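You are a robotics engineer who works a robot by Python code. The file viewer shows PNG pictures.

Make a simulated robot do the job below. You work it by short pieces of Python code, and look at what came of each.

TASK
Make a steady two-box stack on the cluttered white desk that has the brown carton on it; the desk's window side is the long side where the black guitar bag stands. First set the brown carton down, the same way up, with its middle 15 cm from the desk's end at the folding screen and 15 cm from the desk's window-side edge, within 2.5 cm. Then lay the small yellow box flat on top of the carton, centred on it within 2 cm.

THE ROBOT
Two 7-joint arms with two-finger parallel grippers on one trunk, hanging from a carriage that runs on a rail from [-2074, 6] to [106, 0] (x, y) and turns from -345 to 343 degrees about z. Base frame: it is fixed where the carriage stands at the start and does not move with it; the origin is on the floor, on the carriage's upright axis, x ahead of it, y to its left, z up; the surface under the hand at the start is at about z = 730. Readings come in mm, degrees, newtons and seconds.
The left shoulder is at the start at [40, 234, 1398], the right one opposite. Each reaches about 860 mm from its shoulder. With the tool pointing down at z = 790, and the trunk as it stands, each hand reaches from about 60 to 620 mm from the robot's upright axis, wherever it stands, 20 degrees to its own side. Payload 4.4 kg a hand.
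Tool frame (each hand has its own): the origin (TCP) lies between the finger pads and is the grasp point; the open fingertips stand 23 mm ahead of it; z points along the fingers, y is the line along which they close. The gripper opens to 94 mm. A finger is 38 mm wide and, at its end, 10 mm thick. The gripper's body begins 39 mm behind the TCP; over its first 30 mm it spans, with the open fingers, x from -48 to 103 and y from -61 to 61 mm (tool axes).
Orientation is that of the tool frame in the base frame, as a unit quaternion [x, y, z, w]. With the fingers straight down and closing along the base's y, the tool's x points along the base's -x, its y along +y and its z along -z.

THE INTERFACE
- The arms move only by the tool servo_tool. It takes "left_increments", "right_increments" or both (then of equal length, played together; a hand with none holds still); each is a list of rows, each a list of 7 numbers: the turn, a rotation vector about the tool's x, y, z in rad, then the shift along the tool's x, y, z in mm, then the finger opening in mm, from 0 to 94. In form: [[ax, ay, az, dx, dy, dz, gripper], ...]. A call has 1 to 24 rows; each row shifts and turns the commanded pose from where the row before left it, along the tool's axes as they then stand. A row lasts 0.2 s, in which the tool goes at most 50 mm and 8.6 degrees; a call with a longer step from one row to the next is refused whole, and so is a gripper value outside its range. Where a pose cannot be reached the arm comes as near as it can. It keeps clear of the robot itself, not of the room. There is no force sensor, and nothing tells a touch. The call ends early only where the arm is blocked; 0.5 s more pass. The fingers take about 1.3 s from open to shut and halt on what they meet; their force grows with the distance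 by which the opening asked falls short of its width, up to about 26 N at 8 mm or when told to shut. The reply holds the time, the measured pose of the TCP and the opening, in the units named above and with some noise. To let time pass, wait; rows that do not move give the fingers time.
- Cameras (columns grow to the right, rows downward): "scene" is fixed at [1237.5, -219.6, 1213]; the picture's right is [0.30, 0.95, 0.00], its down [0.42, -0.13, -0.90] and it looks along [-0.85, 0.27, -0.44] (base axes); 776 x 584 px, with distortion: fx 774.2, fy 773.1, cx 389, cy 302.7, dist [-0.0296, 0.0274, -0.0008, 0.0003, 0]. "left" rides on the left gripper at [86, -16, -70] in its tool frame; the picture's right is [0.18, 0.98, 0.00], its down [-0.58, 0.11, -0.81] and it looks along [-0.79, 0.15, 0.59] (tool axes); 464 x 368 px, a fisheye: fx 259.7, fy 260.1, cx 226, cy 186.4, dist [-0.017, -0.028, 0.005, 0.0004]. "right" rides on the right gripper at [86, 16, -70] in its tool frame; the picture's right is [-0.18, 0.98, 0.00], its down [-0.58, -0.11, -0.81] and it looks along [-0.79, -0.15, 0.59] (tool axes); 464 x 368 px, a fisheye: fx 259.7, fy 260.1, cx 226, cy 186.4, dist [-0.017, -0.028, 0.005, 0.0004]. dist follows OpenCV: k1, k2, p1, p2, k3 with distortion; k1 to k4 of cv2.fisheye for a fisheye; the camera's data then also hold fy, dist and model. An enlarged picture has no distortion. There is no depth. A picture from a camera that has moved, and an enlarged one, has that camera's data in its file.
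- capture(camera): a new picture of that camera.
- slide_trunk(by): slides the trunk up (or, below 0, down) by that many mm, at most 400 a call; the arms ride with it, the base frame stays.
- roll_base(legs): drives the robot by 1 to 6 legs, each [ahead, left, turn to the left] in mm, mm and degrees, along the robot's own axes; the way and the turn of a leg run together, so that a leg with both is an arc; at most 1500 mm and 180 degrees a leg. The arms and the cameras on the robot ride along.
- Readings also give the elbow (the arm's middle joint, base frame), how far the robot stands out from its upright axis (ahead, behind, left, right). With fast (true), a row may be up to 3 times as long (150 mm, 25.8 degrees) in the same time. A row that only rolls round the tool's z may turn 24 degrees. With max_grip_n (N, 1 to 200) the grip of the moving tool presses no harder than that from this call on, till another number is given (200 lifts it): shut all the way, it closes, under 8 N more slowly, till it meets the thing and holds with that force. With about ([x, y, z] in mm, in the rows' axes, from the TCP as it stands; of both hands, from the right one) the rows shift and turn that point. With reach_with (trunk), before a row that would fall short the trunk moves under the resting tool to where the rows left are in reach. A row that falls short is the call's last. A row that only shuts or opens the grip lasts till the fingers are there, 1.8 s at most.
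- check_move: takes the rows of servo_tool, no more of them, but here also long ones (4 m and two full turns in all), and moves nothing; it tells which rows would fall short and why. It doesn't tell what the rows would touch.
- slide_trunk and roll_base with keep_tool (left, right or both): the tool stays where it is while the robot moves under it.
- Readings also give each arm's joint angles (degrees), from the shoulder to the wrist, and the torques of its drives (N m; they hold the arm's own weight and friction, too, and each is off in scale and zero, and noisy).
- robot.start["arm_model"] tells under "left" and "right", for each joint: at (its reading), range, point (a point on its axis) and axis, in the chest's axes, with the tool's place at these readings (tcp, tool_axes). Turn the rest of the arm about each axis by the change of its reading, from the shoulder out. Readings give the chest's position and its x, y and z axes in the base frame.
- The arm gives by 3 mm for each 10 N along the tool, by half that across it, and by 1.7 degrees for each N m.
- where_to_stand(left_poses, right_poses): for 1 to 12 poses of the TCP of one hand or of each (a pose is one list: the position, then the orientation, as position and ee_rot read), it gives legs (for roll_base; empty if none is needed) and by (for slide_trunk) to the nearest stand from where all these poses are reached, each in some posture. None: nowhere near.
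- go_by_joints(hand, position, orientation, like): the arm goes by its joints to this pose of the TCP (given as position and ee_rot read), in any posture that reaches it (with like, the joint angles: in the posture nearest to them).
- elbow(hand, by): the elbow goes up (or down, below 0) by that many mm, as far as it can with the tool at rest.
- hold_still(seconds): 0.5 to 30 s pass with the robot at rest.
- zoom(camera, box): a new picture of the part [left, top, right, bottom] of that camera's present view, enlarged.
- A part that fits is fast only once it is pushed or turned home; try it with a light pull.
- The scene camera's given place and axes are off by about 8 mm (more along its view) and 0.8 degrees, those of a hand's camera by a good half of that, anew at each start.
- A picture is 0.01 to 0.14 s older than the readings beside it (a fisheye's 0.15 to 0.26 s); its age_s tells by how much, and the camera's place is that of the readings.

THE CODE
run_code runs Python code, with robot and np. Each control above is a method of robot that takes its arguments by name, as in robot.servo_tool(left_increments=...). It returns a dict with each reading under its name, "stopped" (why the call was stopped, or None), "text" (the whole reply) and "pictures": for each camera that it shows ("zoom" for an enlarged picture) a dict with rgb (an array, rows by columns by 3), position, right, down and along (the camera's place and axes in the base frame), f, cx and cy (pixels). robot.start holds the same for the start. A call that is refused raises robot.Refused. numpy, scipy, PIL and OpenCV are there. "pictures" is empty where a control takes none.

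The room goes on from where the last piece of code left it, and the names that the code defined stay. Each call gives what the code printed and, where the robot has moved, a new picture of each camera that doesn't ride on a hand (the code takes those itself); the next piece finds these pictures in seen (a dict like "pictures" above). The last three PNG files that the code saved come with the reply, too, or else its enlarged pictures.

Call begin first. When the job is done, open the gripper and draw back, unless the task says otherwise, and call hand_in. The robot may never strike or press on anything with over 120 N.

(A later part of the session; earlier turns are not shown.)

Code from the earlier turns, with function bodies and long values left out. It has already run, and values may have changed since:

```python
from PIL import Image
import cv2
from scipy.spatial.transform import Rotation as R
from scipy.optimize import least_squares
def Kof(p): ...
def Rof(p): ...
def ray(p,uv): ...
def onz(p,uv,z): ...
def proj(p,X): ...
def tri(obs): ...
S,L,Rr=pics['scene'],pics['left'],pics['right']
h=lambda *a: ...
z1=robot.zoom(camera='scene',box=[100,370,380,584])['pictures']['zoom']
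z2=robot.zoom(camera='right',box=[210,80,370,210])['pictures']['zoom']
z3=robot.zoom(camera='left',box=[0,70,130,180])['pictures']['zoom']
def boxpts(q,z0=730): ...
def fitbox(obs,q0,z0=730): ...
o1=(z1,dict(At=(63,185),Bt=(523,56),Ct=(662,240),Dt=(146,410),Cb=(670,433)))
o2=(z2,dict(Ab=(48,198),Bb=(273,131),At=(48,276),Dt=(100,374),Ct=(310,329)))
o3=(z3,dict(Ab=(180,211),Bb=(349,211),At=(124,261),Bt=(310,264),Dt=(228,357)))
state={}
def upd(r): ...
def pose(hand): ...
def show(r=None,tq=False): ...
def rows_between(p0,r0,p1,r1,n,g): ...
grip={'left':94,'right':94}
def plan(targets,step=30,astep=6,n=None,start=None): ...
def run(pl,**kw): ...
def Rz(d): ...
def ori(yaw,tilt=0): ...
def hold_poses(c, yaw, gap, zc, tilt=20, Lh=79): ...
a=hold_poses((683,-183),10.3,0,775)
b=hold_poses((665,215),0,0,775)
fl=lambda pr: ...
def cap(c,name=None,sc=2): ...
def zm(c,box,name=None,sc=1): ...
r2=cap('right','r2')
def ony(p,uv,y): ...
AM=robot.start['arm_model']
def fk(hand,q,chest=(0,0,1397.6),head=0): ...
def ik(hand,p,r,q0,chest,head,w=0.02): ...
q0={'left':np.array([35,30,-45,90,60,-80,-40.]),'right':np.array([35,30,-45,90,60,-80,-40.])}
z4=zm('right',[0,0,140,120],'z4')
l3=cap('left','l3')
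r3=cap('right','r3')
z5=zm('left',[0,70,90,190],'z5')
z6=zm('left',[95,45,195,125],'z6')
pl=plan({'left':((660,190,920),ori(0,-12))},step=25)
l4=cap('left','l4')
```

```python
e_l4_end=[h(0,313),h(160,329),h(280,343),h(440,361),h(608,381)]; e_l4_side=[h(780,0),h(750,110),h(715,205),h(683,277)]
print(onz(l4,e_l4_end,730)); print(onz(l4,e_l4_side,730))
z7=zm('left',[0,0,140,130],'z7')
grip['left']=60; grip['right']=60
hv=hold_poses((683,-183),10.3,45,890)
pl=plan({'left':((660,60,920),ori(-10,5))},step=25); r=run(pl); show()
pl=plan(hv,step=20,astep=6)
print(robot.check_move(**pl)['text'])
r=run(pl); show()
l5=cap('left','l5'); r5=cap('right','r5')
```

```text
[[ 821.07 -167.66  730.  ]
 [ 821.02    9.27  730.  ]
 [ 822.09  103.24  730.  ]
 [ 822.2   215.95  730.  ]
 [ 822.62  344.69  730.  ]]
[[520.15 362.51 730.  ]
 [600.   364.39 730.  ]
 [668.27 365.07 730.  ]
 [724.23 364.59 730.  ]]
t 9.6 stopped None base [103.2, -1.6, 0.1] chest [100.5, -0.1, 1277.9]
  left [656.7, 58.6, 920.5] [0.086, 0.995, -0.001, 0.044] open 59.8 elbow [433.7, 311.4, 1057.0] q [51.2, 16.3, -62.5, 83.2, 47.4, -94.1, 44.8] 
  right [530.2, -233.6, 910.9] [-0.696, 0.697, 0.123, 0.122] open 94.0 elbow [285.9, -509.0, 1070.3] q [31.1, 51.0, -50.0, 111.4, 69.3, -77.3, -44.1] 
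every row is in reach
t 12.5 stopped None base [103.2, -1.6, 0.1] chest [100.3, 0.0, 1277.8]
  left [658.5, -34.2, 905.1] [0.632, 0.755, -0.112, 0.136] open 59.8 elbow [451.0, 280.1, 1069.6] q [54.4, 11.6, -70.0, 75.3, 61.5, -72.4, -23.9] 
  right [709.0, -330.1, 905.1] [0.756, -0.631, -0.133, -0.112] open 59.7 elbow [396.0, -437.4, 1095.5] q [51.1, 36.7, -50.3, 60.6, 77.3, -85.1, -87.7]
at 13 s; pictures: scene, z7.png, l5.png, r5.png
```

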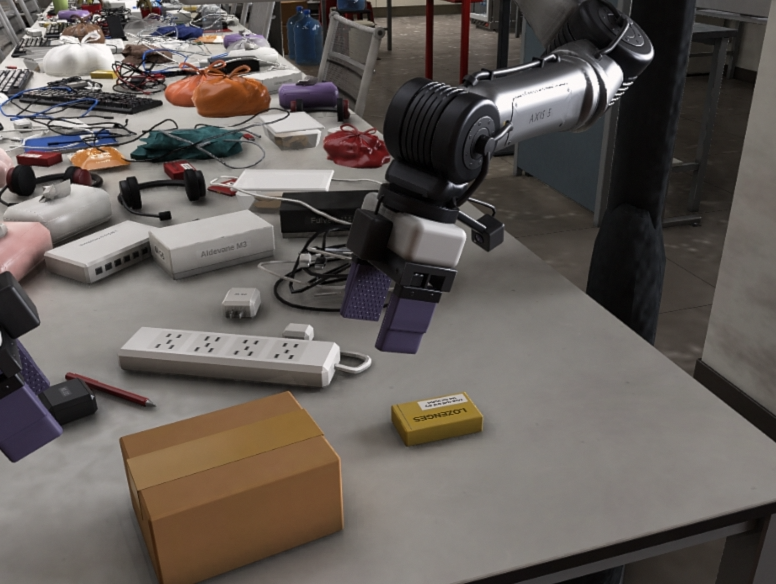

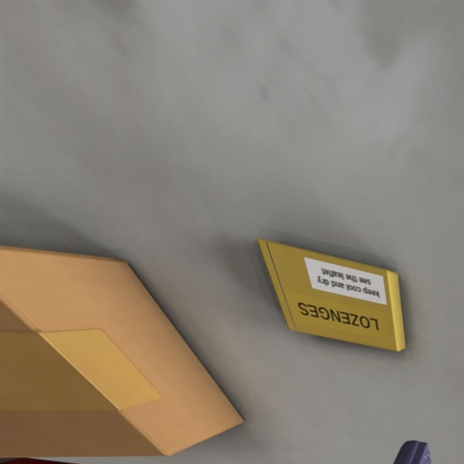

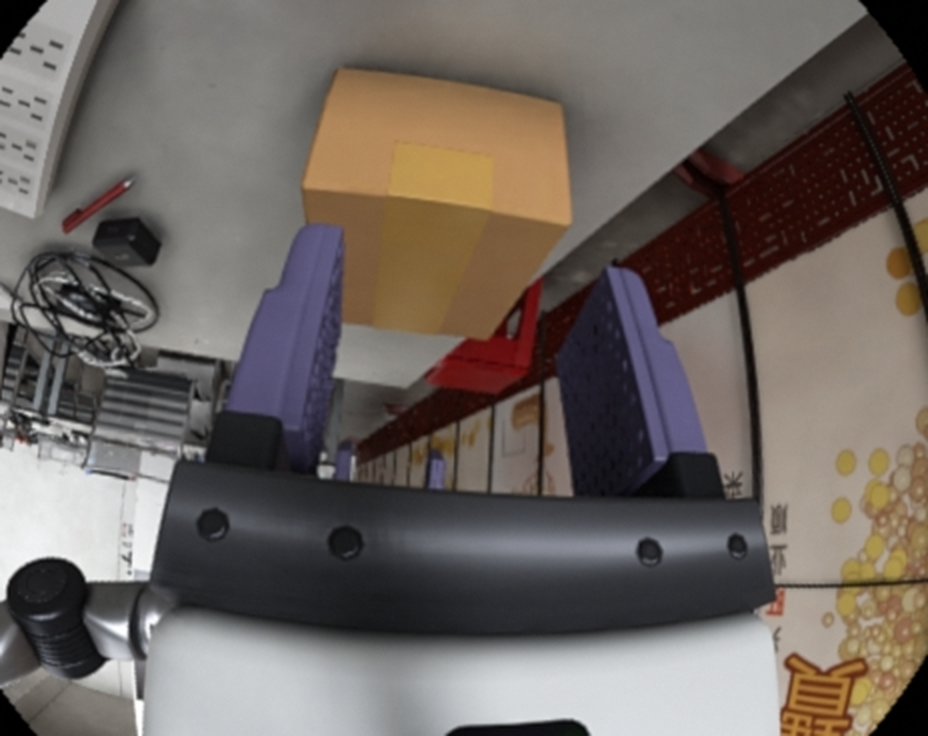

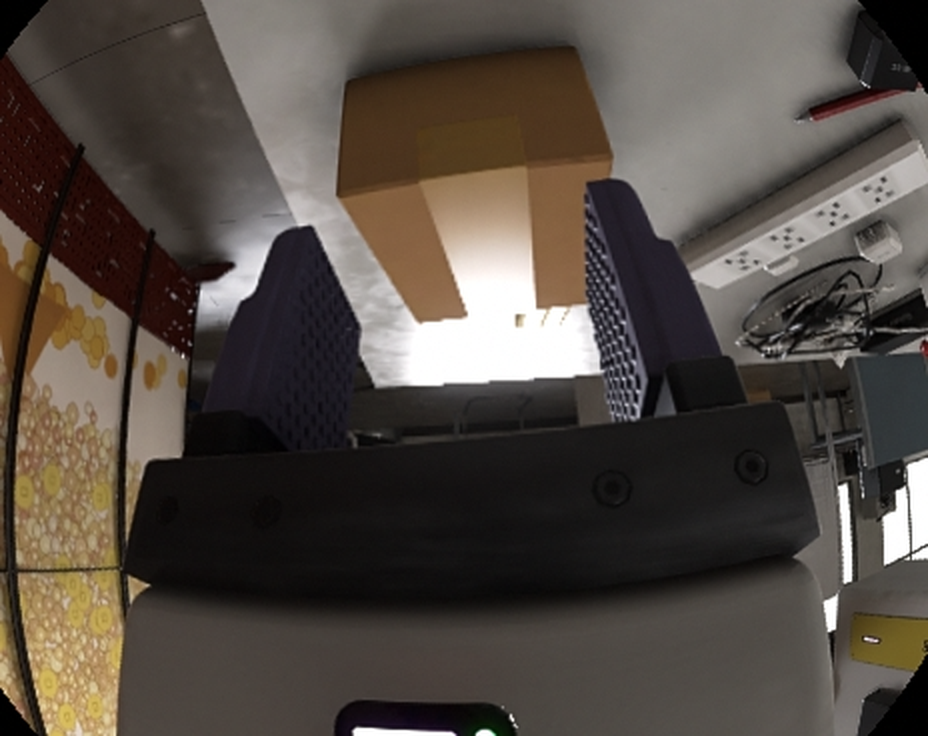

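```python
z8=zm('scene',[375,375,505,465],'z8')
cart_obs=[('scene',z1,o1[1]),('right',z2,o2[1]),('left',z3,o3[1]),
 ('right',z4,dict(Ab=(241,182),Dt=(143,318),Bb=(405,357),Bt=(401,402))),
 ('left',z5,dict(Bb=(262,138),Bt=(156,233),Ct=(340,411),Cb=(398,320),Dt=(68,408))),
 ('left',z7,dict(Bb=(127,262),Cb=(243,421),Ct=(168,456))),
 ('left',l5,dict(Bb=h(337,69),Cb=h(562,102),Bt=h(303,186),Ct=h(571,224),Dt=h(489,339))),
 ('right',r5,dict(Db=h(345,82),Ab=h(575,46),Dt=h(337,196),At=h(613,157),Ct=h(419,322))),
 ('right',r3,dict(Bb=h(335,139),Bt=h(329,247),Ct=h(180,301)))]
yel_obs=[('left',z6,dict(Ab=(101,137),Bb=(397,190),At=(78,169),Bt=(388,222),Ct=(383,366),Dt=(117,324))),
 ('left',z7,dict(At=(259,240),Bt=(387,270),Ct=(397,351),Dt=(290,330))),
 ('scene',S,dict(At=h(783,812),Bt=h(932,785),Ct=h(966,833),Dt=h(812,864),Db=h(815,893),Cb=h(966,862))),
 ('right',Rr,dict(Bt=h(829,180),Ct=h(820,223),Dt=h(749,224)))]
end_obs=[('scene',S,[h(905,1167),h(1550,1000)]),('left',L,[h(583,366),h(280,331),h(0,305)]),('right',Rr,[h(915,315),h(300,380)]),('left',l4,e_l4_end),('right',r5,[h(200,0),h(296,222),h(372,386)]),('left',l5,[h(865,14),h(545,265)])]
side_obs=[('scene',S,[h(700,230),h(1030,475),h(1390,755),h(1550,882)]),('left',L,[h(583,366),h(690,180),h(765,5)]),('left',l4,e_l4_side),('right',r2,[h(555,281),h(650,269)]),('left',l3,[h(866,15),h(708,295)])]
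cams=['scene','left','right']
def corr(p,c,x):
    o=x[6*cams.index(c):6*cams.index(c)+6]; q=dict(p); M=Rof(p)
    q['position']=np.array(p['position'])+M@o[:3]; M2=M@R.from_rotvec(np.radians(o[3:])).as_matrix()
    q['right'],q['down'],q['along']=M2.T; return q
def res(x):
    z0=x[18]; out=[]
    for obs,q in ((cart_obs,x[19:25]),(yel_obs,x[25:31])):
        d=boxpts(q,z0)
        for c,p,o in obs:
            pc=corr(p,c,x)
            for k,uv in o.items(): out+=list((proj(pc,d[k])[0]-np.array(uv))/p['f']*np.linalg.norm(d[k]-pc['position'])/1.5)
    cx,cy,an=x[31:34]; u=np.array([np.cos(an),np.sin(an)]); v=np.array([-u[1],u[0]])
    for obs,n in ((end_obs,u),(side_obs,v)):
        for c,p,o in obs:
            pc=corr(p,c,x); P=onz(pc,o,z0); dist=np.linalg.norm(P-pc['position'],axis=1)
            out+=list((P[:,:2]-[cx,cy])@n/(dist/200))
    out+=list(x[0:3]/8)+list(x[3:6]/0.8)+list(x[6:9]/4)+list(x[9:12]/0.5)+list(x[12:15]/4)+list(x[15:18]/0.5)+[(z0-730)/5]
    return np.array(out)
x0=np.r_[np.zeros(18),730,683,-183,0.18,158,119,78,604,40,0,85,50,20,815,365,0]
s=least_squares(res,x0,loss='soft_l1',x_scale=np.r_[np.ones(21),.01,np.ones(5),.01,np.ones(5),.01]); X=s.x
print('rms',np.sqrt(np.mean(s.fun**2)),np.abs(s.fun).max())
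print('cams',X[:18].reshape(3,6)); print('z0',X[18]); print('carton',X[19:25],np.degrees(X[21])); print('yellow',X[25:31],np.degrees(X[27])); print('corner',X[31:33],np.degrees(X[33]))
```

```text
rms 1.0429986493452794 4.329862380536074
cams [[-7.01  3.51 -7.34  0.24  0.86  0.82]
 [-1.68 -0.7  -5.08  0.11 -0.44  0.65]
 [ 6.09  5.99 -4.94  0.26 -2.02  0.69]]
z0 729.8025932600582
carton [ 683.85 -187.7     0.16  159.35  120.04   79.06] 8.957523169776621
yellow [609.36  38.02  -0.01  84.13  49.54  19.38] -0.6102830562492656
corner [823.8  360.18] -0.9708624417382237
at 13 s; pictures: z8.png
```

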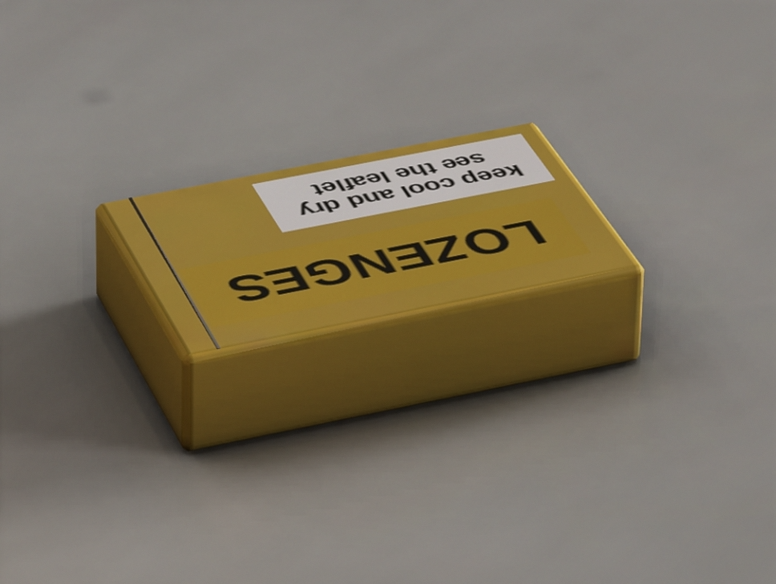

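```python
def report(x):
    z0=x[18]
    for obs,q in ((cart_obs,x[19:25]),(yel_obs,x[25:31])):
        d=boxpts(q,z0)
        for c,p,o in obs:
            pc=corr(p,c,x); print(c,{k:((proj(pc,d[k])[0]-np.array(uv))/p['f']*np.linalg.norm(d[k]-pc['position'])).round(1).tolist() for k,uv in o.items()})
    for obs in (end_obs,side_obs):
        for c,p,o in obs: print(c,onz(corr(p,c,x),o,z0)[:,:2].round(0).tolist())
report(X)
for nm,o in (('l5',cart_obs[6]),('r5',cart_obs[7])): print(nm,fitbox([o[1:]],[675,-185,0.2,155,105,80]))
```

```text
scene {'At': [0.1, -0.6], 'Bt': [-0.3, 0.4], 'Ct': [0.0, 0.3], 'Dt': [-0.7, -0.5], 'Cb': [0.1, 1.0]}
right {'Ab': [1.0, 1.2], 'Bb': [-0.4, 0.2], 'At': [0.6, 0.7], 'Dt': [1.6, -0.6], 'Ct': [0.0, 0.3]}
left {'Ab': [1.0, -0.5], 'Bb': [0.5, 2.2], 'At': [-0.7, 0.9], 'Bt': [4.3, -0.3], 'Dt': [-1.0, 0.4]}
right {'Ab': [3.4, 0.4], 'Dt': [-1.0, -3.4], 'Bb': [-2.4, -1.9], 'Bt': [-3.8, -0.8]}
left {'Bb': [1.9, -1.1], 'Bt': [0.2, -2.2], 'Ct': [1.9, -1.0], 'Cb': [-0.2, -1.6], 'Dt': [0.1, 0.1]}
left {'Bb': [-2.0, -0.5], 'Cb': [1.1, 1.8], 'Ct': [-0.4, 0.1]}
left {'Bb': [-0.6, 0.6], 'Cb': [-1.1, 2.1], 'Bt': [0.0, 0.2], 'Ct': [-0.4, -0.0], 'Dt': [-2.0, -0.1]}
right {'Db': [-0.6, 1.2], 'Ab': [-2.8, -0.1], 'Dt': [-1.5, 0.7], 'At': [-2.7, -0.7], 'Ct': [0.8, 2.3]}
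right {'Bb': [2.4, 1.9], 'Bt': [1.7, 0.9], 'Ct': [4.1, 0.5]}
left {'Ab': [0.4, -1.1], 'Bb': [-0.4, -1.3], 'At': [0.9, -0.9], 'Bt': [0.1, -0.8], 'Ct': [1.0, -1.4], 'Dt': [1.0, -0.6]}
left {'At': [-1.9, 0.8], 'Bt': [0.2, 1.9], 'Ct': [0.3, 0.4], 'Dt': [-1.0, 0.2]}
scene {'At': [0.8, -0.0], 'Bt': [-1.5, -0.3], 'Ct': [0.3, 0.0], 'Dt': [1.6, -0.3], 'Db': [0.0, 0.7], 'Cb': [-0.6, 0.8]}
right {'Bt': [0.8, 1.1], 'Ct': [-1.0, -0.9], 'Dt': [-0.2, 0.6]}
scene [[819.0, -33.0], [825.0, 291.0]]
left [[822.0, 365.0], [816.0, -15.0], [810.0, -481.0]]
right [[825.0, 350.0], [801.0, -517.0]]
left [[814.0, -176.0], [817.0, 3.0], [819.0, 97.0], [821.0, 211.0], [823.0, 341.0]]
right [[812.0, -334.0], [818.0, -130.0], [840.0, 320.0]]
left [[821.0, 62.0], [811.0, -266.0]]
scene [[-878.0, 374.0], [138.0, 373.0], [619.0, 363.0], [751.0, 359.0]]
left [[822.0, 365.0], [530.0, 369.0], [337.0, 364.0]]
left [[517.0, 364.0], [598.0, 365.0], [668.0, 364.0], [724.0, 363.0]]
right [[376.0, 374.0], [227.0, 371.0]]
left [[402.0, 362.0], [671.0, 360.0]]
l5 (array([ 689.13, -188.95,   10.44,  158.66,  118.84,   79.81]), np.float64(0.24789117869637534))
r5 (array([ 680.36, -193.74,   10.5 ,  151.66,  117.56,   76.83]), np.float64(0.2507877034106431))
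at 13 s; pictures: none, as the robot has not moved
```

```python
C0=(685,-187); YAW=10.0
t=hold_poses(C0,YAW,25,850,Lh=79.5); r=run(plan(t,step=20)); 
t=hold_poses(C0,YAW,20,776,Lh=79.5); pl=plan(t,step=15); print(robot.check_move(**pl)['text']); r=run(pl); show(tq=True)
for hd in t: print(hd,'err',pose(hd)[0]-t[hd][0],np.degrees((t[hd][1].inv()*pose(hd)[1]).as_rotvec()))
l6=cap('left','l6'); r6=cap('right','r6'); zs=zm('scene',[0,290,440,584],'zs')
```

```text
every row is in reach
STOPPED stopped in row 5 (left hand): the arm was blocked; the commanded pose is now the measured one
t 15.5 stopped stopped in row 5 (left hand): the arm was blocked; the commanded pose is now the measured one base [103.3, -1.7, 0.1] chest [100.2, 0.8, 1275.8]
  left [667.6, -66.5, 818.7] [0.634, 0.748, -0.145, 0.135] open 65.4 elbow [433.8, 218.8, 1045.1] q [50.0, 2.0, -68.9, 54.0, 63.3, -62.9, -37.7] ('tq', [20.68, -2.7, 5.08, 5.16, 0.41, 0.35, 0.12])
  right [705.6, -311.7, 793.8] [0.754, -0.634, -0.132, -0.109] open 59.7 elbow [409.6, -379.7, 1058.9] q [47.9, 26.7, -51.2, 41.8, 73.8, -74.9, -97.8] ('tq', [22.38, 4.32, 5.54, 2.8, 0.31, -0.02, -0.26])
left err [ 4.34 -2.82 27.59] [ 2.84 -2.68  0.07]
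right err [-1.14 -1.38  2.69] [-0.13  0.28  0.14]
at 15 s; pictures: scene, l6.png, r6.png, zs.png
```

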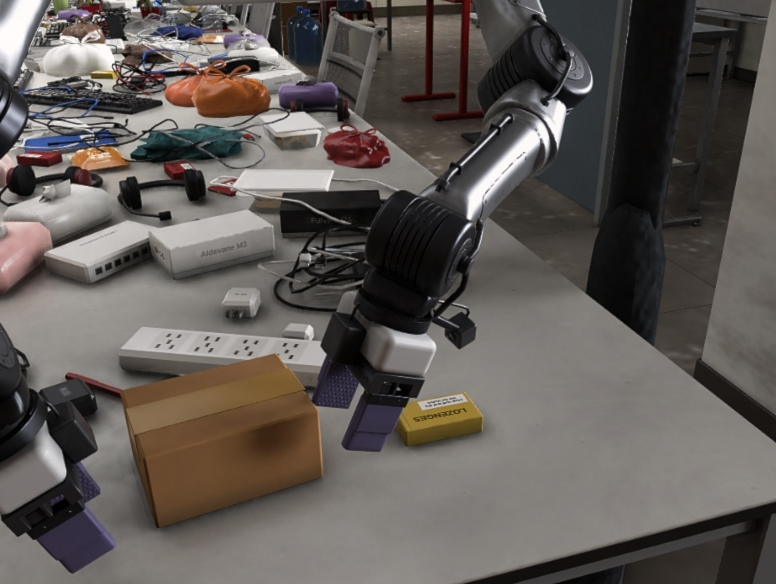

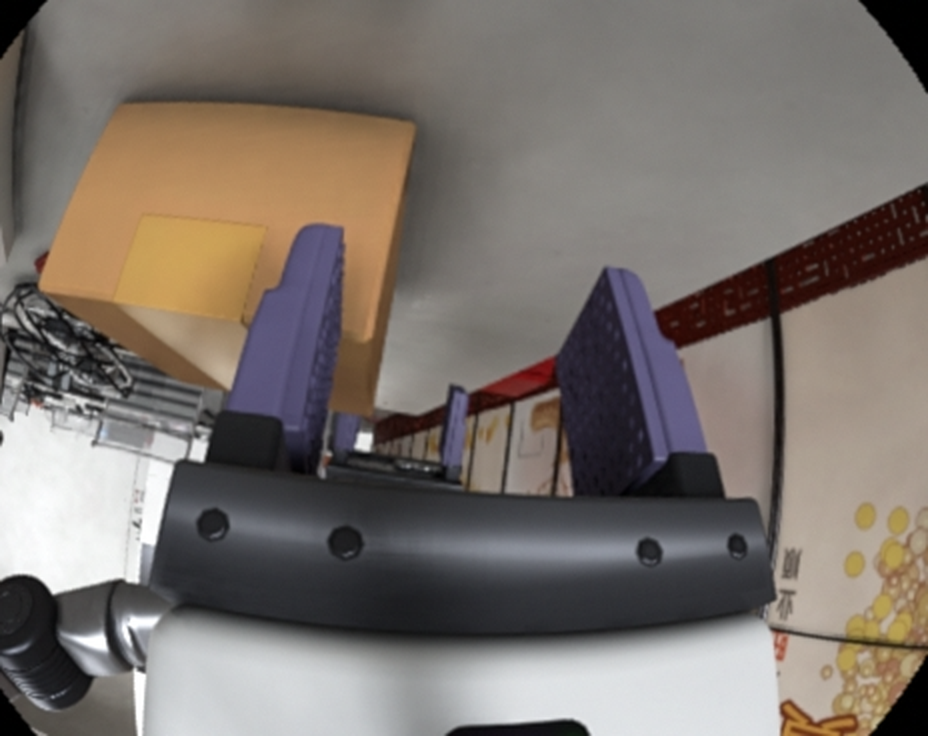

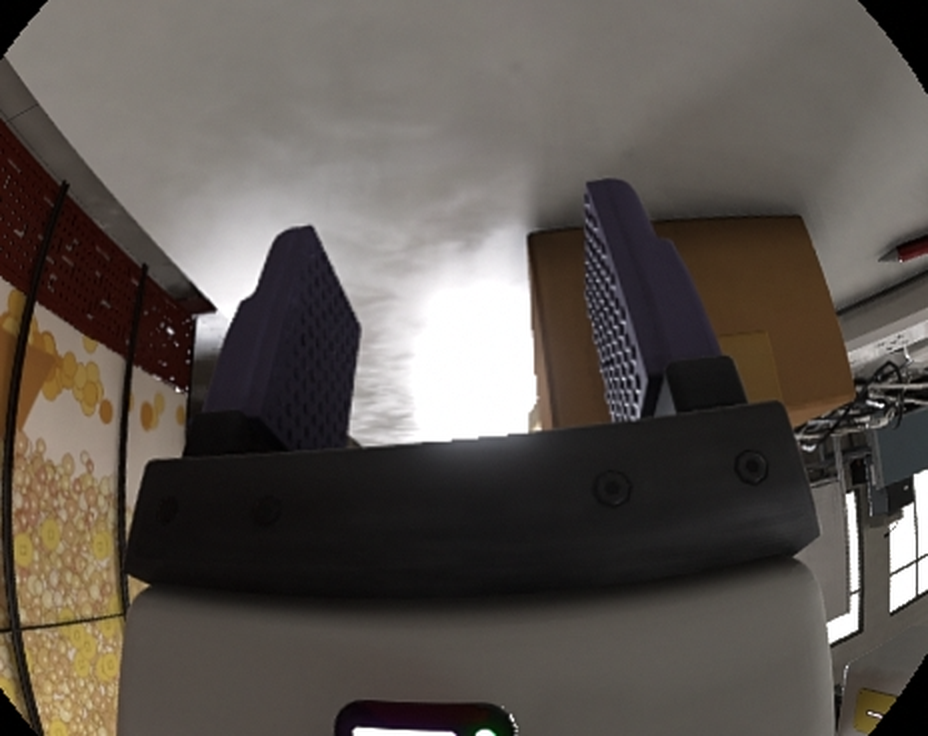

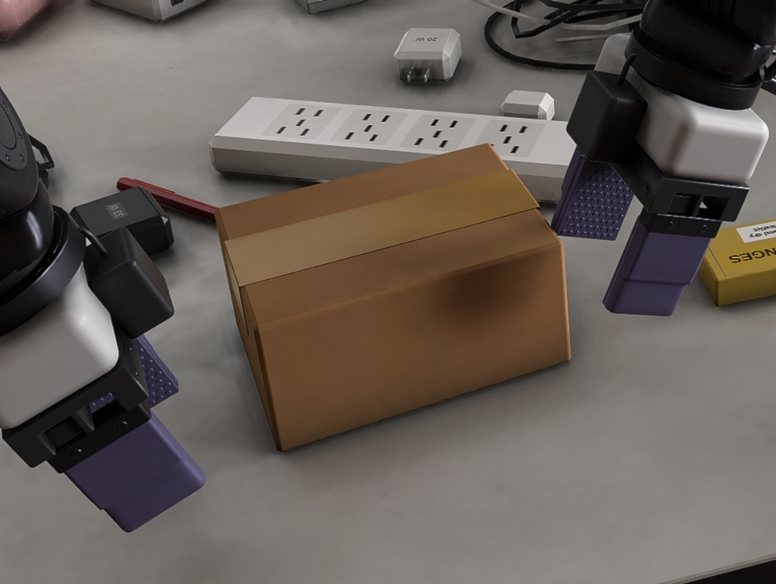

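```python
print(r['text'])
r=upd(robot.hold_still(seconds=1.0)); show(tq=True)
z9=zm('scene',[100,330,360,540],'z9')
z10=zm('left',[0,30,230,220],'z10',2)
l7=cap('left'); r7=cap('right')
obsn=[(corr(zs,'scene',X),dict(At=(216,209),Bt=(491,143),Ct=(562,240),Dt=(259,331),Cb=(571,359),Db=(281,451))),
      (corr(l6,'left',X),dict(Bb=h(120,102),Cb=h(415,123),Bt=h(40,290),Ct=h(373,339))),
      (corr(r6,'right',X),dict(Db=h(528,234),Ab=h(802,215),At=h(855,399)))]
for o in ([obsn[0]],obsn[:2],obsn): print(fitbox(o,[625,-190,0.2,159,120,79]))
```

```text
time: 15.5
left_position: [667.6, -66.5, 818.7]
left_ee_rot: [0.634, 0.748, -0.145, 0.135]
left_opening: 65.4
left_joint angles: [50.0, 2.0, -68.9, 54.0, 63.3, -62.9, -37.7]
left_joint torques: [20.68, -2.7, 5.08, 5.16, 0.41, 0.35, 0.12]
left_elbow: [433.8, 218.8, 1045.1]
right_position: [705.6, -311.7, 793.8]
right_ee_rot: [0.754, -0.634, -0.132, -0.109]
right_opening: 59.7
right_joint angles: [47.9, 26.7, -51.2, 41.8, 73.8, -74.9, -97.8]
right_joint torques: [22.38, 4.32, 5.54, 2.8, 0.31, -0.02, -0.26]
right_elbow: [409.6, -379.7, 1058.9]
left joints allow a turn about the tool's z of: [140.0, -230.0]
right joints allow a turn about the tool's z of: [270.0, -70.0]
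trunk travel left (down, up): [-416.0, 354.0]
robot x, y, heading: [103.3, -1.7, 0.1]
stands out: [663.0, 94.0, 302.0, 459.0]
chest position: [100.2, 0.8, 1275.8]
chest axes: [[1.0, -0.0006, 0.0], [0.0006, 1.0, -0.0002], [0.0, 0.0002, 1.0]]
stopped in row 5 (left hand): the arm was blocked; the commanded pose is now the measured one
t 16.5 stopped None base [103.2, -1.6, 0.1] chest [100.3, -1.4, 1277.0]
  left [667.2, -66.1, 819.5] [0.634, 0.747, -0.141, 0.138] open 62.5 elbow [438.7, 216.2, 1045.5] q [50.1, 2.2, -69.1, 54.4, 62.8, -62.7, -37.3] ('tq', [20.72, -3.2, 5.27, 5.26, 0.35, 0.3, 0.13])
  right [706.6, -309.9, 795.8] [0.754, -0.634, -0.132, -0.109] open 59.7 elbow [409.6, -379.7, 1058.9] q [47.8, 26.7, -51.2, 41.9, 73.8, -74.8, -97.6] ('tq', [21.72, 4.84, 5.9, 2.64, 0.24, -0.05, -0.17])
(array([ 603.72, -185.3 ,    8.13,  159.38,  118.65,   77.53]), np.float64(1.4172143814425266))
(array([ 604.12, -185.1 ,    8.07,  159.66,  117.94,   77.85]), np.float64(1.472988946379838))
(array([ 603.84, -184.65,    7.84,  158.77,  118.41,   78.54]), np.float64(3.172092128915511))
at 16 s; pictures: scene, z9.png, z10.png
```

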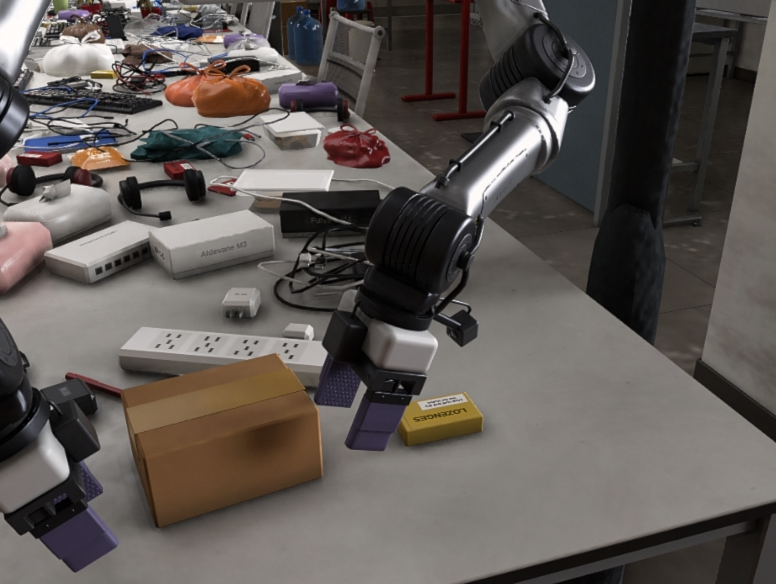

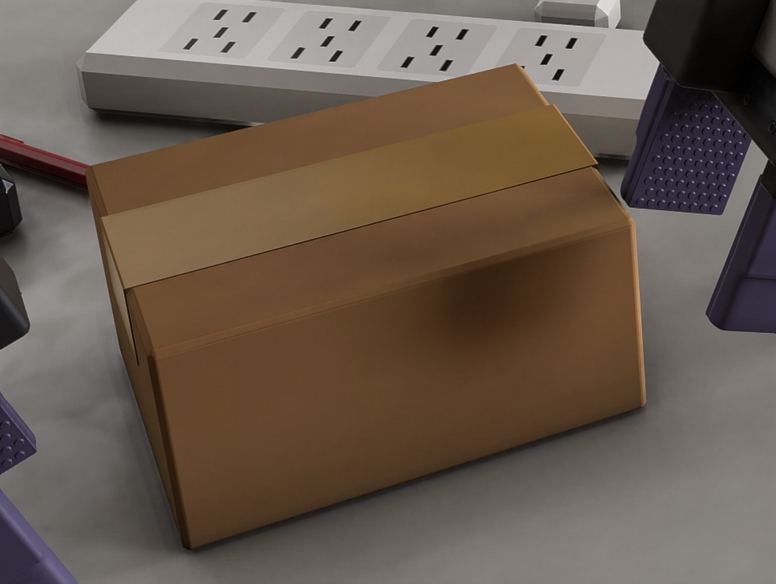

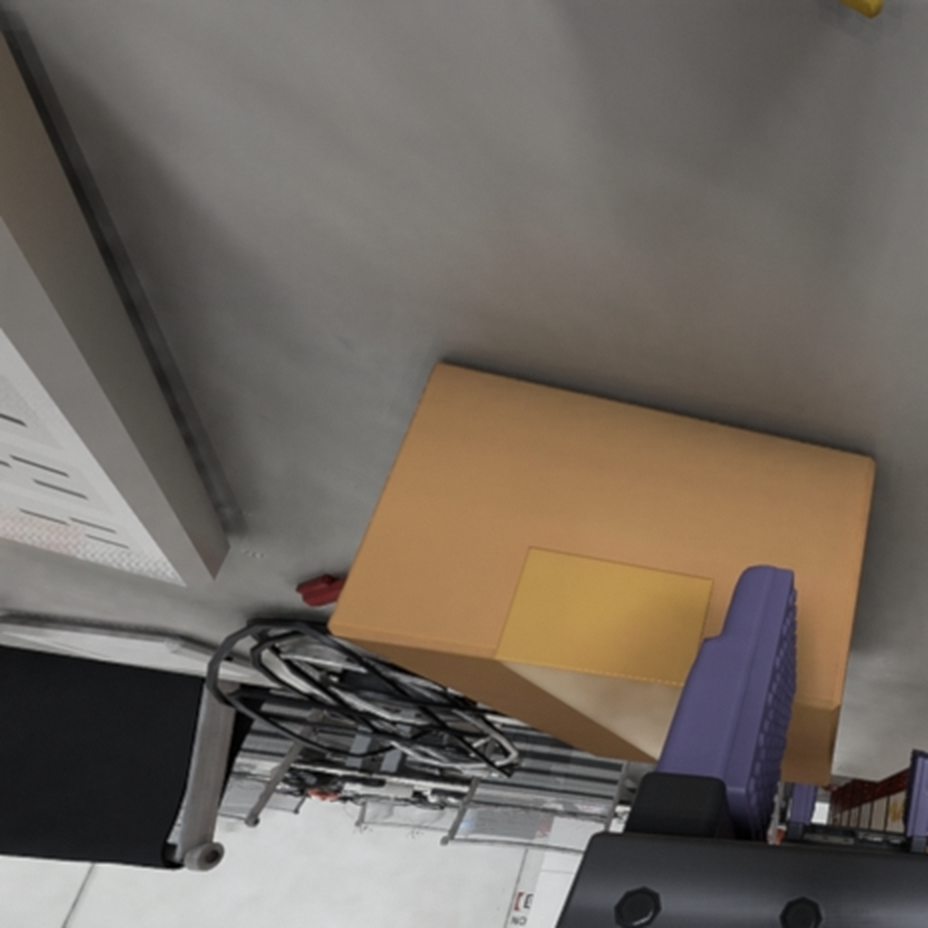

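```python
pL,rL=pose('left'); pR,rR=pose('right')
print('near finger corner',pL+rL.apply([-19,-35,23]))
r=run(plan({'left':(pL+[0,12,25],rL),'right':(pR+[0,-8,25],rR)},step=10)); show()
t=hold_poses((640,-185),8,50,870,Lh=79.5); r=run(plan(t,step=20)); show()
z11=zm('scene',[200,335,340,440],'z11')
l8=cap('left','l8'); r8=cap('right','r8')
```

```text
near finger corner [636.26 -97.69 806.86]
t 17.8 stopped None base [103.2, -1.6, 0.1] chest [100.2, -1.4, 1277.0]
  left [666.1, -51.6, 846.0] [0.634, 0.748, -0.141, 0.137] open 60.3 elbow [435.9, 245.2, 1052.4] q [50.9, 5.7, -68.5, 61.3, 62.7, -66.1, -34.1] 
  right [706.1, -317.0, 818.6] [0.754, -0.634, -0.132, -0.109] open 59.7 elbow [404.3, -395.1, 1064.0] q [47.9, 29.6, -50.6, 47.4, 74.0, -77.5, -95.0] 
t 19.4 stopped None base [103.2, -1.6, 0.1] chest [100.4, -1.3, 1277.0]
  left [619.7, -32.1, 884.0] [0.646, 0.744, -0.111, 0.13] open 60.3 elbow [429.2, 292.6, 1046.7] q [49.9, 13.6, -70.2, 81.7, 57.7, -73.0, -22.3] 
  right [662.5, -339.5, 884.4] [0.742, -0.646, -0.133, -0.116] open 59.7 elbow [353.5, -471.6, 1075.7] q [42.7, 42.4, -47.0, 72.1, 76.8, -82.7, -82.0]
at 19 s; pictures: scene, z11.png, l8.png, r8.png
```

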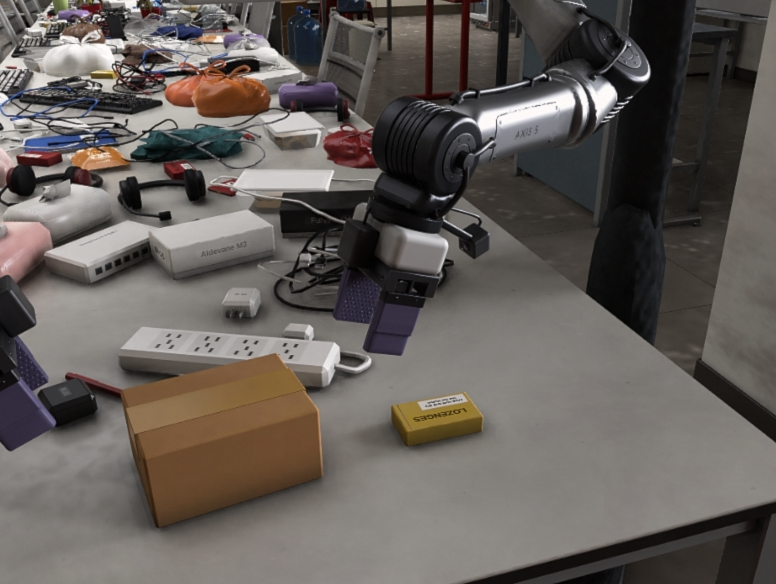

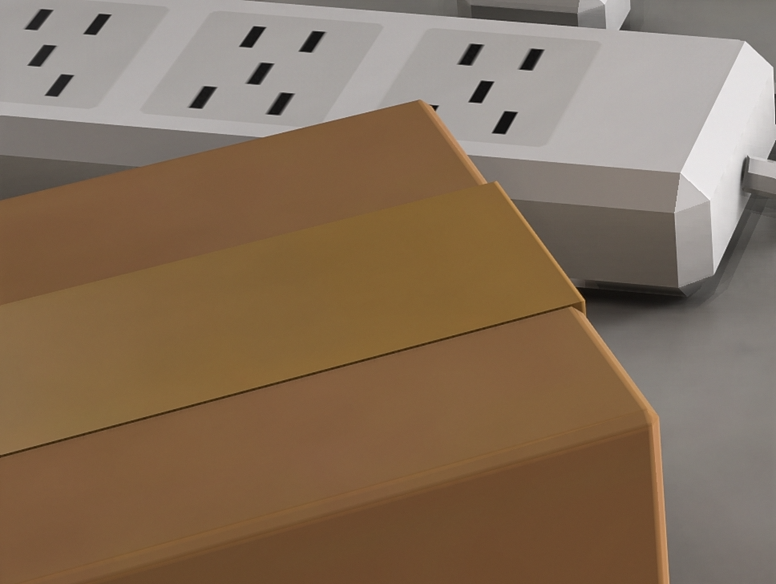

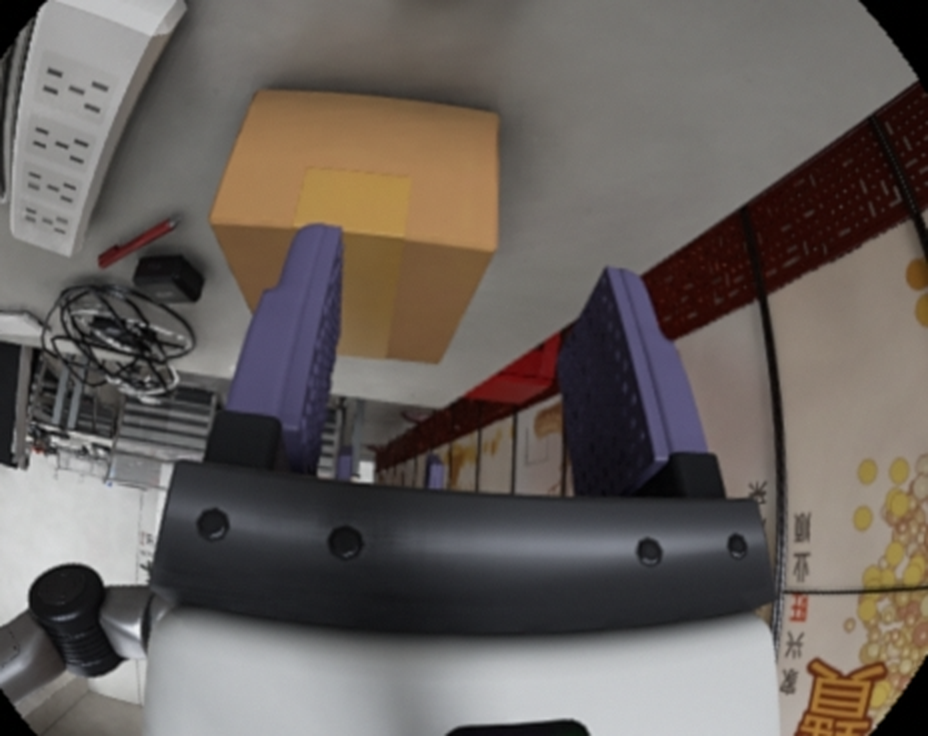

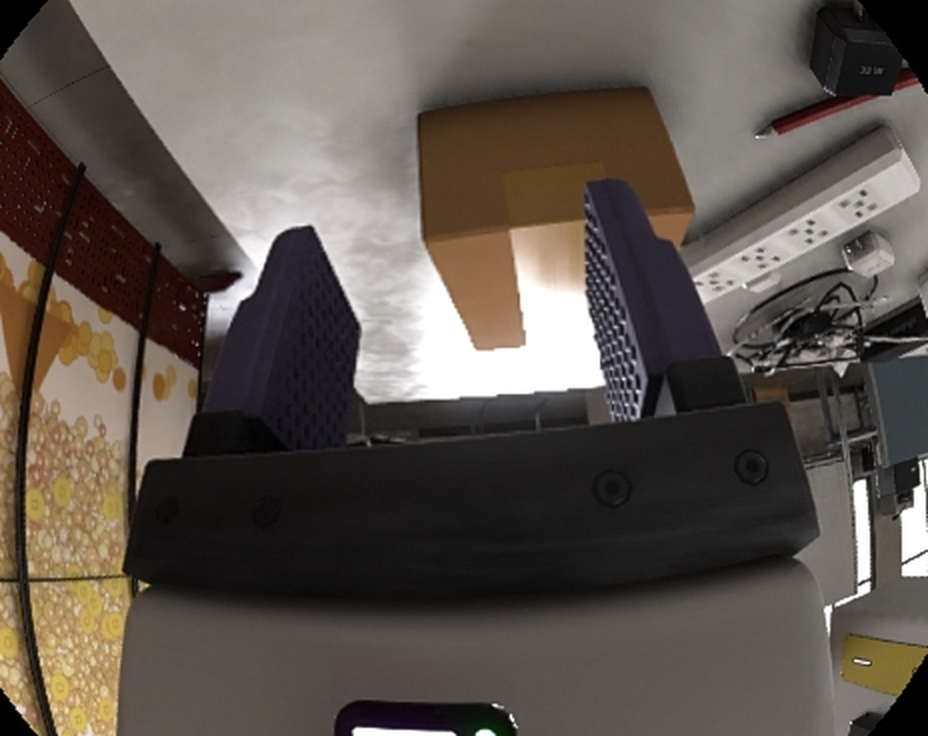

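```python
ob=[(corr(l8,'left',X),dict(Bb=h(258,90),Cb=h(499,113),Bt=h(211,218),Ct=h(497,249),Dt=h(440,363))),
    (corr(r8,'right',X),dict(Db=h(418,114),Ab=h(648,86),Dt=h(424,241),At=h(695,208),Ct=h(476,350)))]
for o in ([ob[0]],[ob[1]],ob,ob+[obsn[0]]): print(fitbox(o,[605,-185,0.2,159,120,79]))
for nm,uv in (('charger',(70,410)),('pen tip',(156,406))): print(nm,onz(corr(S,'scene',X),[uv],735))
C0=(604,-185.5); YAW=8.0
t=hold_poses(C0,YAW,30,835,Lh=79.5); r=run(plan(t,step=15)); show()
def overlay(p,c,q,name,sc=2,z0=730):
    pc=corr(p,c,X); d=boxpts(q,z0); im=cv2.resize(p['rgb'],None,fx=sc,fy=sc,interpolation=cv2.INTER_CUBIC).copy()
    E=[(a+k,b+k) for k in 'bt' for a,b in ('AB','BC','CD','DA')]+[(a+'b',a+'t') for a in 'ABCD']
    for a_,b_ in E:
        u=(proj(pc,np.linspace(d[a_],d[b_],12))+0.5)*sc-0.5; cv2.polylines(im,[np.round(u*16).astype(np.int32)],False,(0,255,0),1,cv2.LINE_AA,4)
    if name: Image.fromarray(im).save(name+'.png')
    return im
qc=[*C0,np.radians(YAW),159,119,78.5]
l9=cap('left'); r9=cap('right'); _=overlay(l9,'left',qc,'l9'); _=overlay(r9,'right',qc,'r9')
```

```text
(array([ 604.75, -185.13,    7.52,  158.45,  119.87,   79.34]), np.float64(0.33656780848325957))
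(array([ 606.02, -185.99,    6.75,  152.84,  121.63,   79.88]), np.float64(0.15438337387329376))
(array([ 604.84, -184.33,    7.37,  156.2 ,  120.99,   79.39]), np.float64(0.6907137544023206))
(array([ 604.92, -185.21,    7.82,  158.54,  119.53,   78.88]), np.float64(1.4592643413622455))
charger [[ 455.19 -335.29  735.  ]]
pen tip [[ 478.26 -244.42  735.  ]]
t 20.6 stopped None base [103.2, -1.6, 0.1] chest [101.0, -0.0, 1279.3]
  left [585.2, -52.3, 850.7] [0.645, 0.744, -0.116, 0.131] open 60.3 elbow [415.2, 286.9, 1030.0] q [46.4, 12.5, -73.4, 83.1, 53.9, -69.8, -18.5] 
  right [624.8, -320.6, 851.1] [0.743, -0.647, -0.131, -0.112] open 59.7 elbow [326.6, -477.7, 1060.7] q [36.4, 44.0, -47.6, 79.3, 74.7, -78.4, -77.7]
at 21 s; pictures: scene, l9.png, r9.png
```

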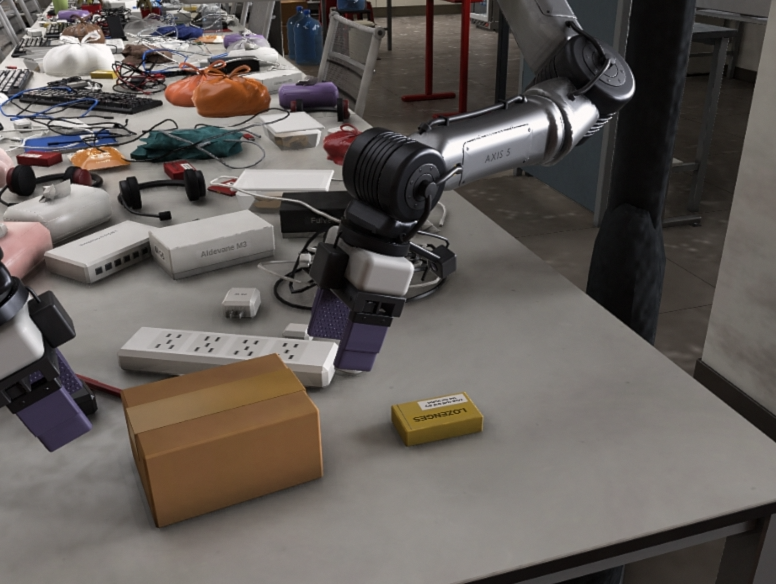

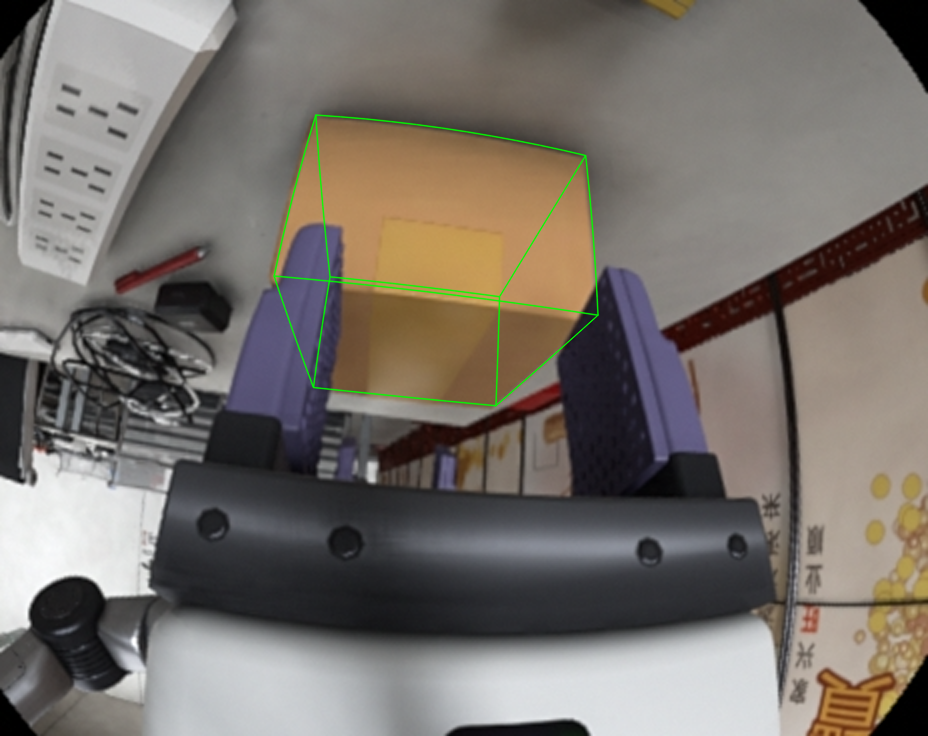

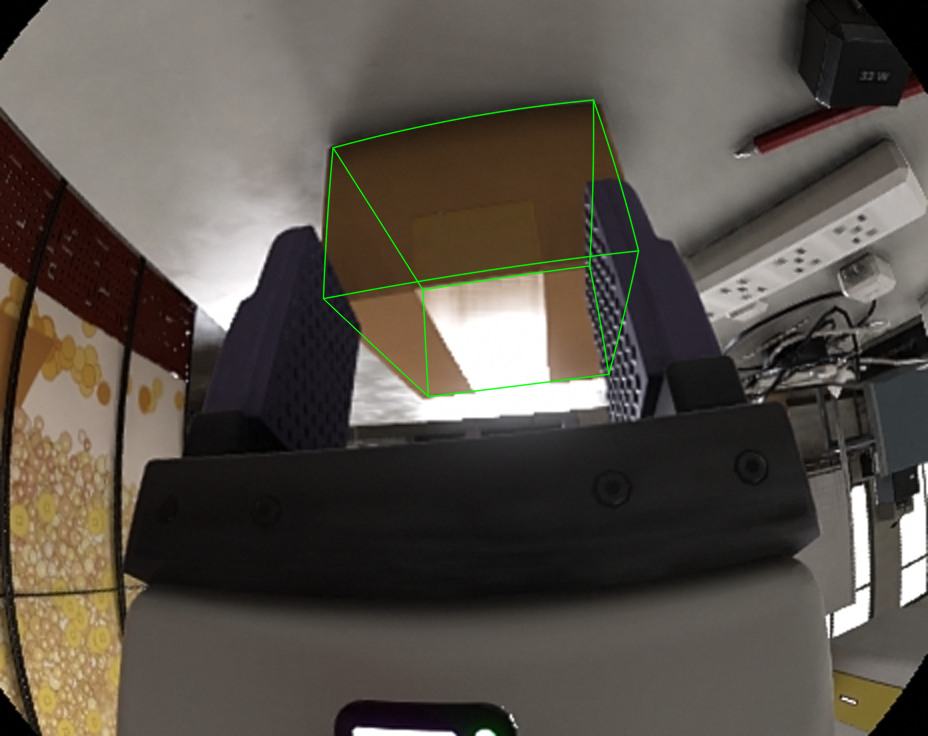

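```python
t=hold_poses(C0,YAW,30,802,Lh=79.5); r=run(plan(t,step=8))
if not r['stopped']:
    t=hold_poses(C0,YAW,28,776,Lh=79.5); r=run(plan(t,step=8))
show(tq=True)
for hd in t: print(hd,'err',pose(hd)[0]-t[hd][0],np.degrees((t[hd][1].inv()*pose(hd)[1]).as_rotvec()))
l10=cap('left'); r10=cap('right'); _=overlay(l10,'left',qc,'l10'); _=overlay(r10,'right',qc,'r10')
```

```text
t 23.5 stopped None base [103.2, -1.6, 0.1] chest [101.0, -0.0, 1279.3]
  left [586.8, -54.3, 791.9] [0.646, 0.744, -0.112, 0.131] open 60.3 elbow [404.1, 266.4, 1010.9] q [43.3, 9.8, -74.7, 73.8, 52.2, -63.5, -23.2] ('tq', [17.75, -2.44, 6.09, 5.83, 0.22, 0.29, 0.18])
  right [621.7, -317.4, 790.3] [0.742, -0.647, -0.134, -0.116] open 59.7 elbow [328.4, -452.3, 1038.8] q [34.2, 39.6, -48.6, 70.2, 73.2, -73.0, -83.8] ('tq', [17.96, 8.22, 7.63, 3.39, 0.23, -0.07, -0.13])
left err [ 1.34 -0.72  0.79] [-0.17  0.16 -0.04]
right err [-0.84  0.02 -0.81] [-0.01 -0.41  0.18]
at 24 s; pictures: scene, l10.png, r10.png
```

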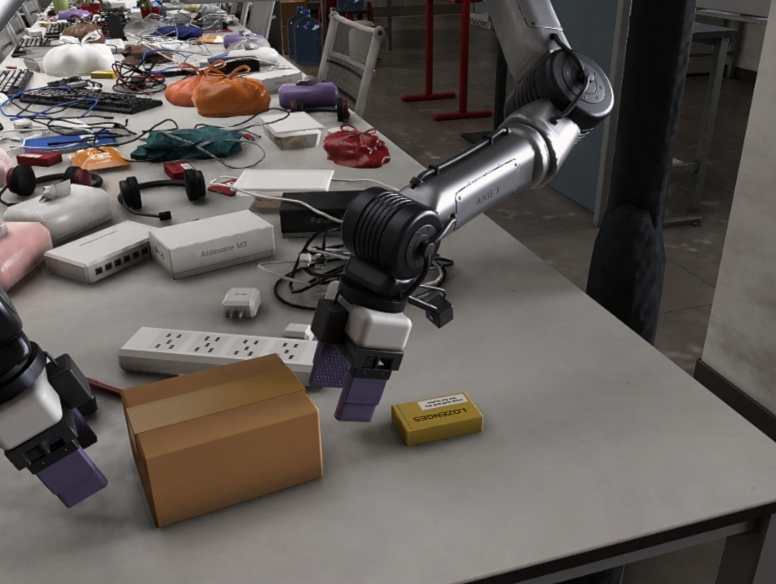

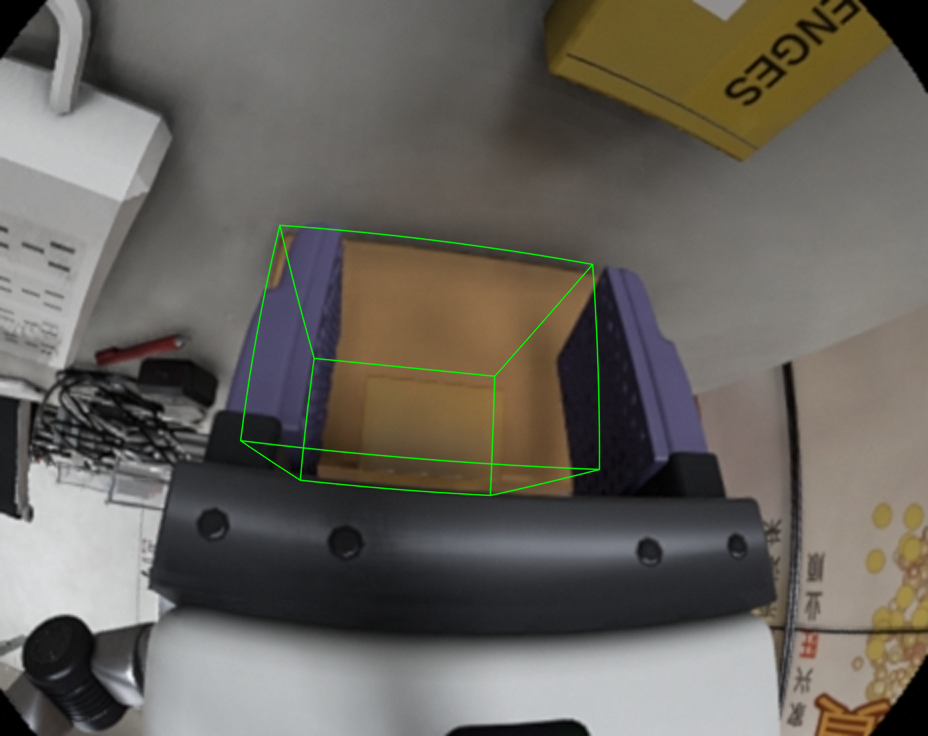

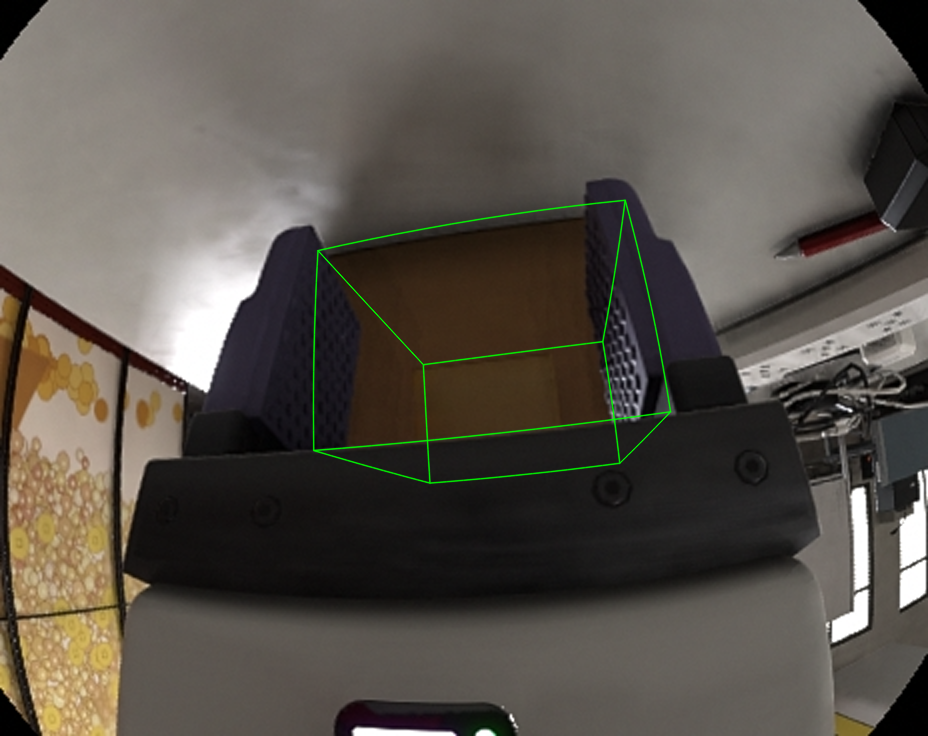

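```python
def avg(n=6):
    rs=[upd(robot.capture(camera='scene')) for _ in range(n)]
    out={}
    for hd in ('left','right'):
        out[hd]=(np.mean([x[hd+'_position'] for x in rs],0),R.from_quat([x[hd+'_ee_rot'] for x in rs]).mean())
        out[hd+'_tq']=np.mean([x[hd+'_joint torques'] for x in rs],0); out[hd+'_q']=np.mean([x[hd+'_joint angles'] for x in rs],0)
    return out
A0=avg(8); cmd={hd:A0[hd] for hd in ('left','right')}
for hd in cmd: print(hd,cmd[hd][0]-t[hd][0],A0[hd+'_tq'])
TG=(672,213)
way=[hold_poses(C0,YAW,-3,776,Lh=79.5),hold_poses(C0,YAW,-3,830,Lh=79.5),hold_poses((640,0),5,-3,830,Lh=79.5),hold_poses(TG,2,-3,830,Lh=79.5),hold_poses(TG,2,-3,776,Lh=79.5),hold_poses(TG,2,25,776,Lh=79.5)]
st=cmd; PL={'left_increments':[],'right_increments':[]}
for w in way:
    p_=plan(w,n=2,start=st); st=w
    for k in PL: PL[k]+=p_[k]
print(robot.check_move(**PL)['text'])
def go(t,**kw):
    global cmd
    rk={k:kw.pop(k) for k in list(kw) if k in ('max_grip_n',)}
    r=run(plan(t,start=cmd,**kw),**rk)
    if r['stopped']: cmd={hd:pose(hd) for hd in ('left','right')}
    else: cmd={**cmd,**{hd:(np.array(t[hd][0],float),t[hd][1]) for hd in t}}
    return r
def jac(hd,q):
    p,r,_=fk(hd,q); J=np.zeros((6,7))
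    for i in range(7):
        q2=np.array(q,float); q2[i]+=0.1; p2,r2_,_=fk(hd,q2); J[:3,i]=(p2-p)/1000/np.radians(0.1); J[3:,i]=(r2_*r.inv()).as_rotvec()/np.radians(0.1)
    return J
def status(ref=None,n=5):
    A=avg(n)
    for hd in ('left','right'):
        s_=f"{hd} dev {A[hd][0]-cmd[hd][0]} rot {np.degrees((cmd[hd][1].inv()*A[hd][1]).as_rotvec())} tq {A[hd+'_tq']}"
        if ref is not None:
            J=jac(hd,A[hd+'_q']); s_+=f" F {np.linalg.lstsq(J[:3].T,A[hd+'_tq']-ref[hd+'_tq'],rcond=None)[0].round(1)}"
        print(s_)
    return A
r=go(hold_poses(C0,YAW,8,776,Lh=79.5),step=5); print('gap 8'); A1=status()
for g in (4,1,-1.5):
    r=go(hold_poses(C0,YAW,g,776,Lh=79.5),n=2); print('gap',g); A2=status(A1)
```

```text
Traceback (most recent call last):
  File "code19", line 9, in <module>
    A0=avg(8); cmd={hd:A0[hd] for hd in ('left','right')}
  File "code19", line 6, in avg
    out[hd]=(np.mean([x[hd+'_position'] for x in rs],0),R.from_quat([x[hd+'_ee_rot'] for x in rs]).mean())
                      ~^^^^^^^^^^^^^^^^
KeyError: 'left_position'
at 24 s; pictures: none, as the robot has not moved
```

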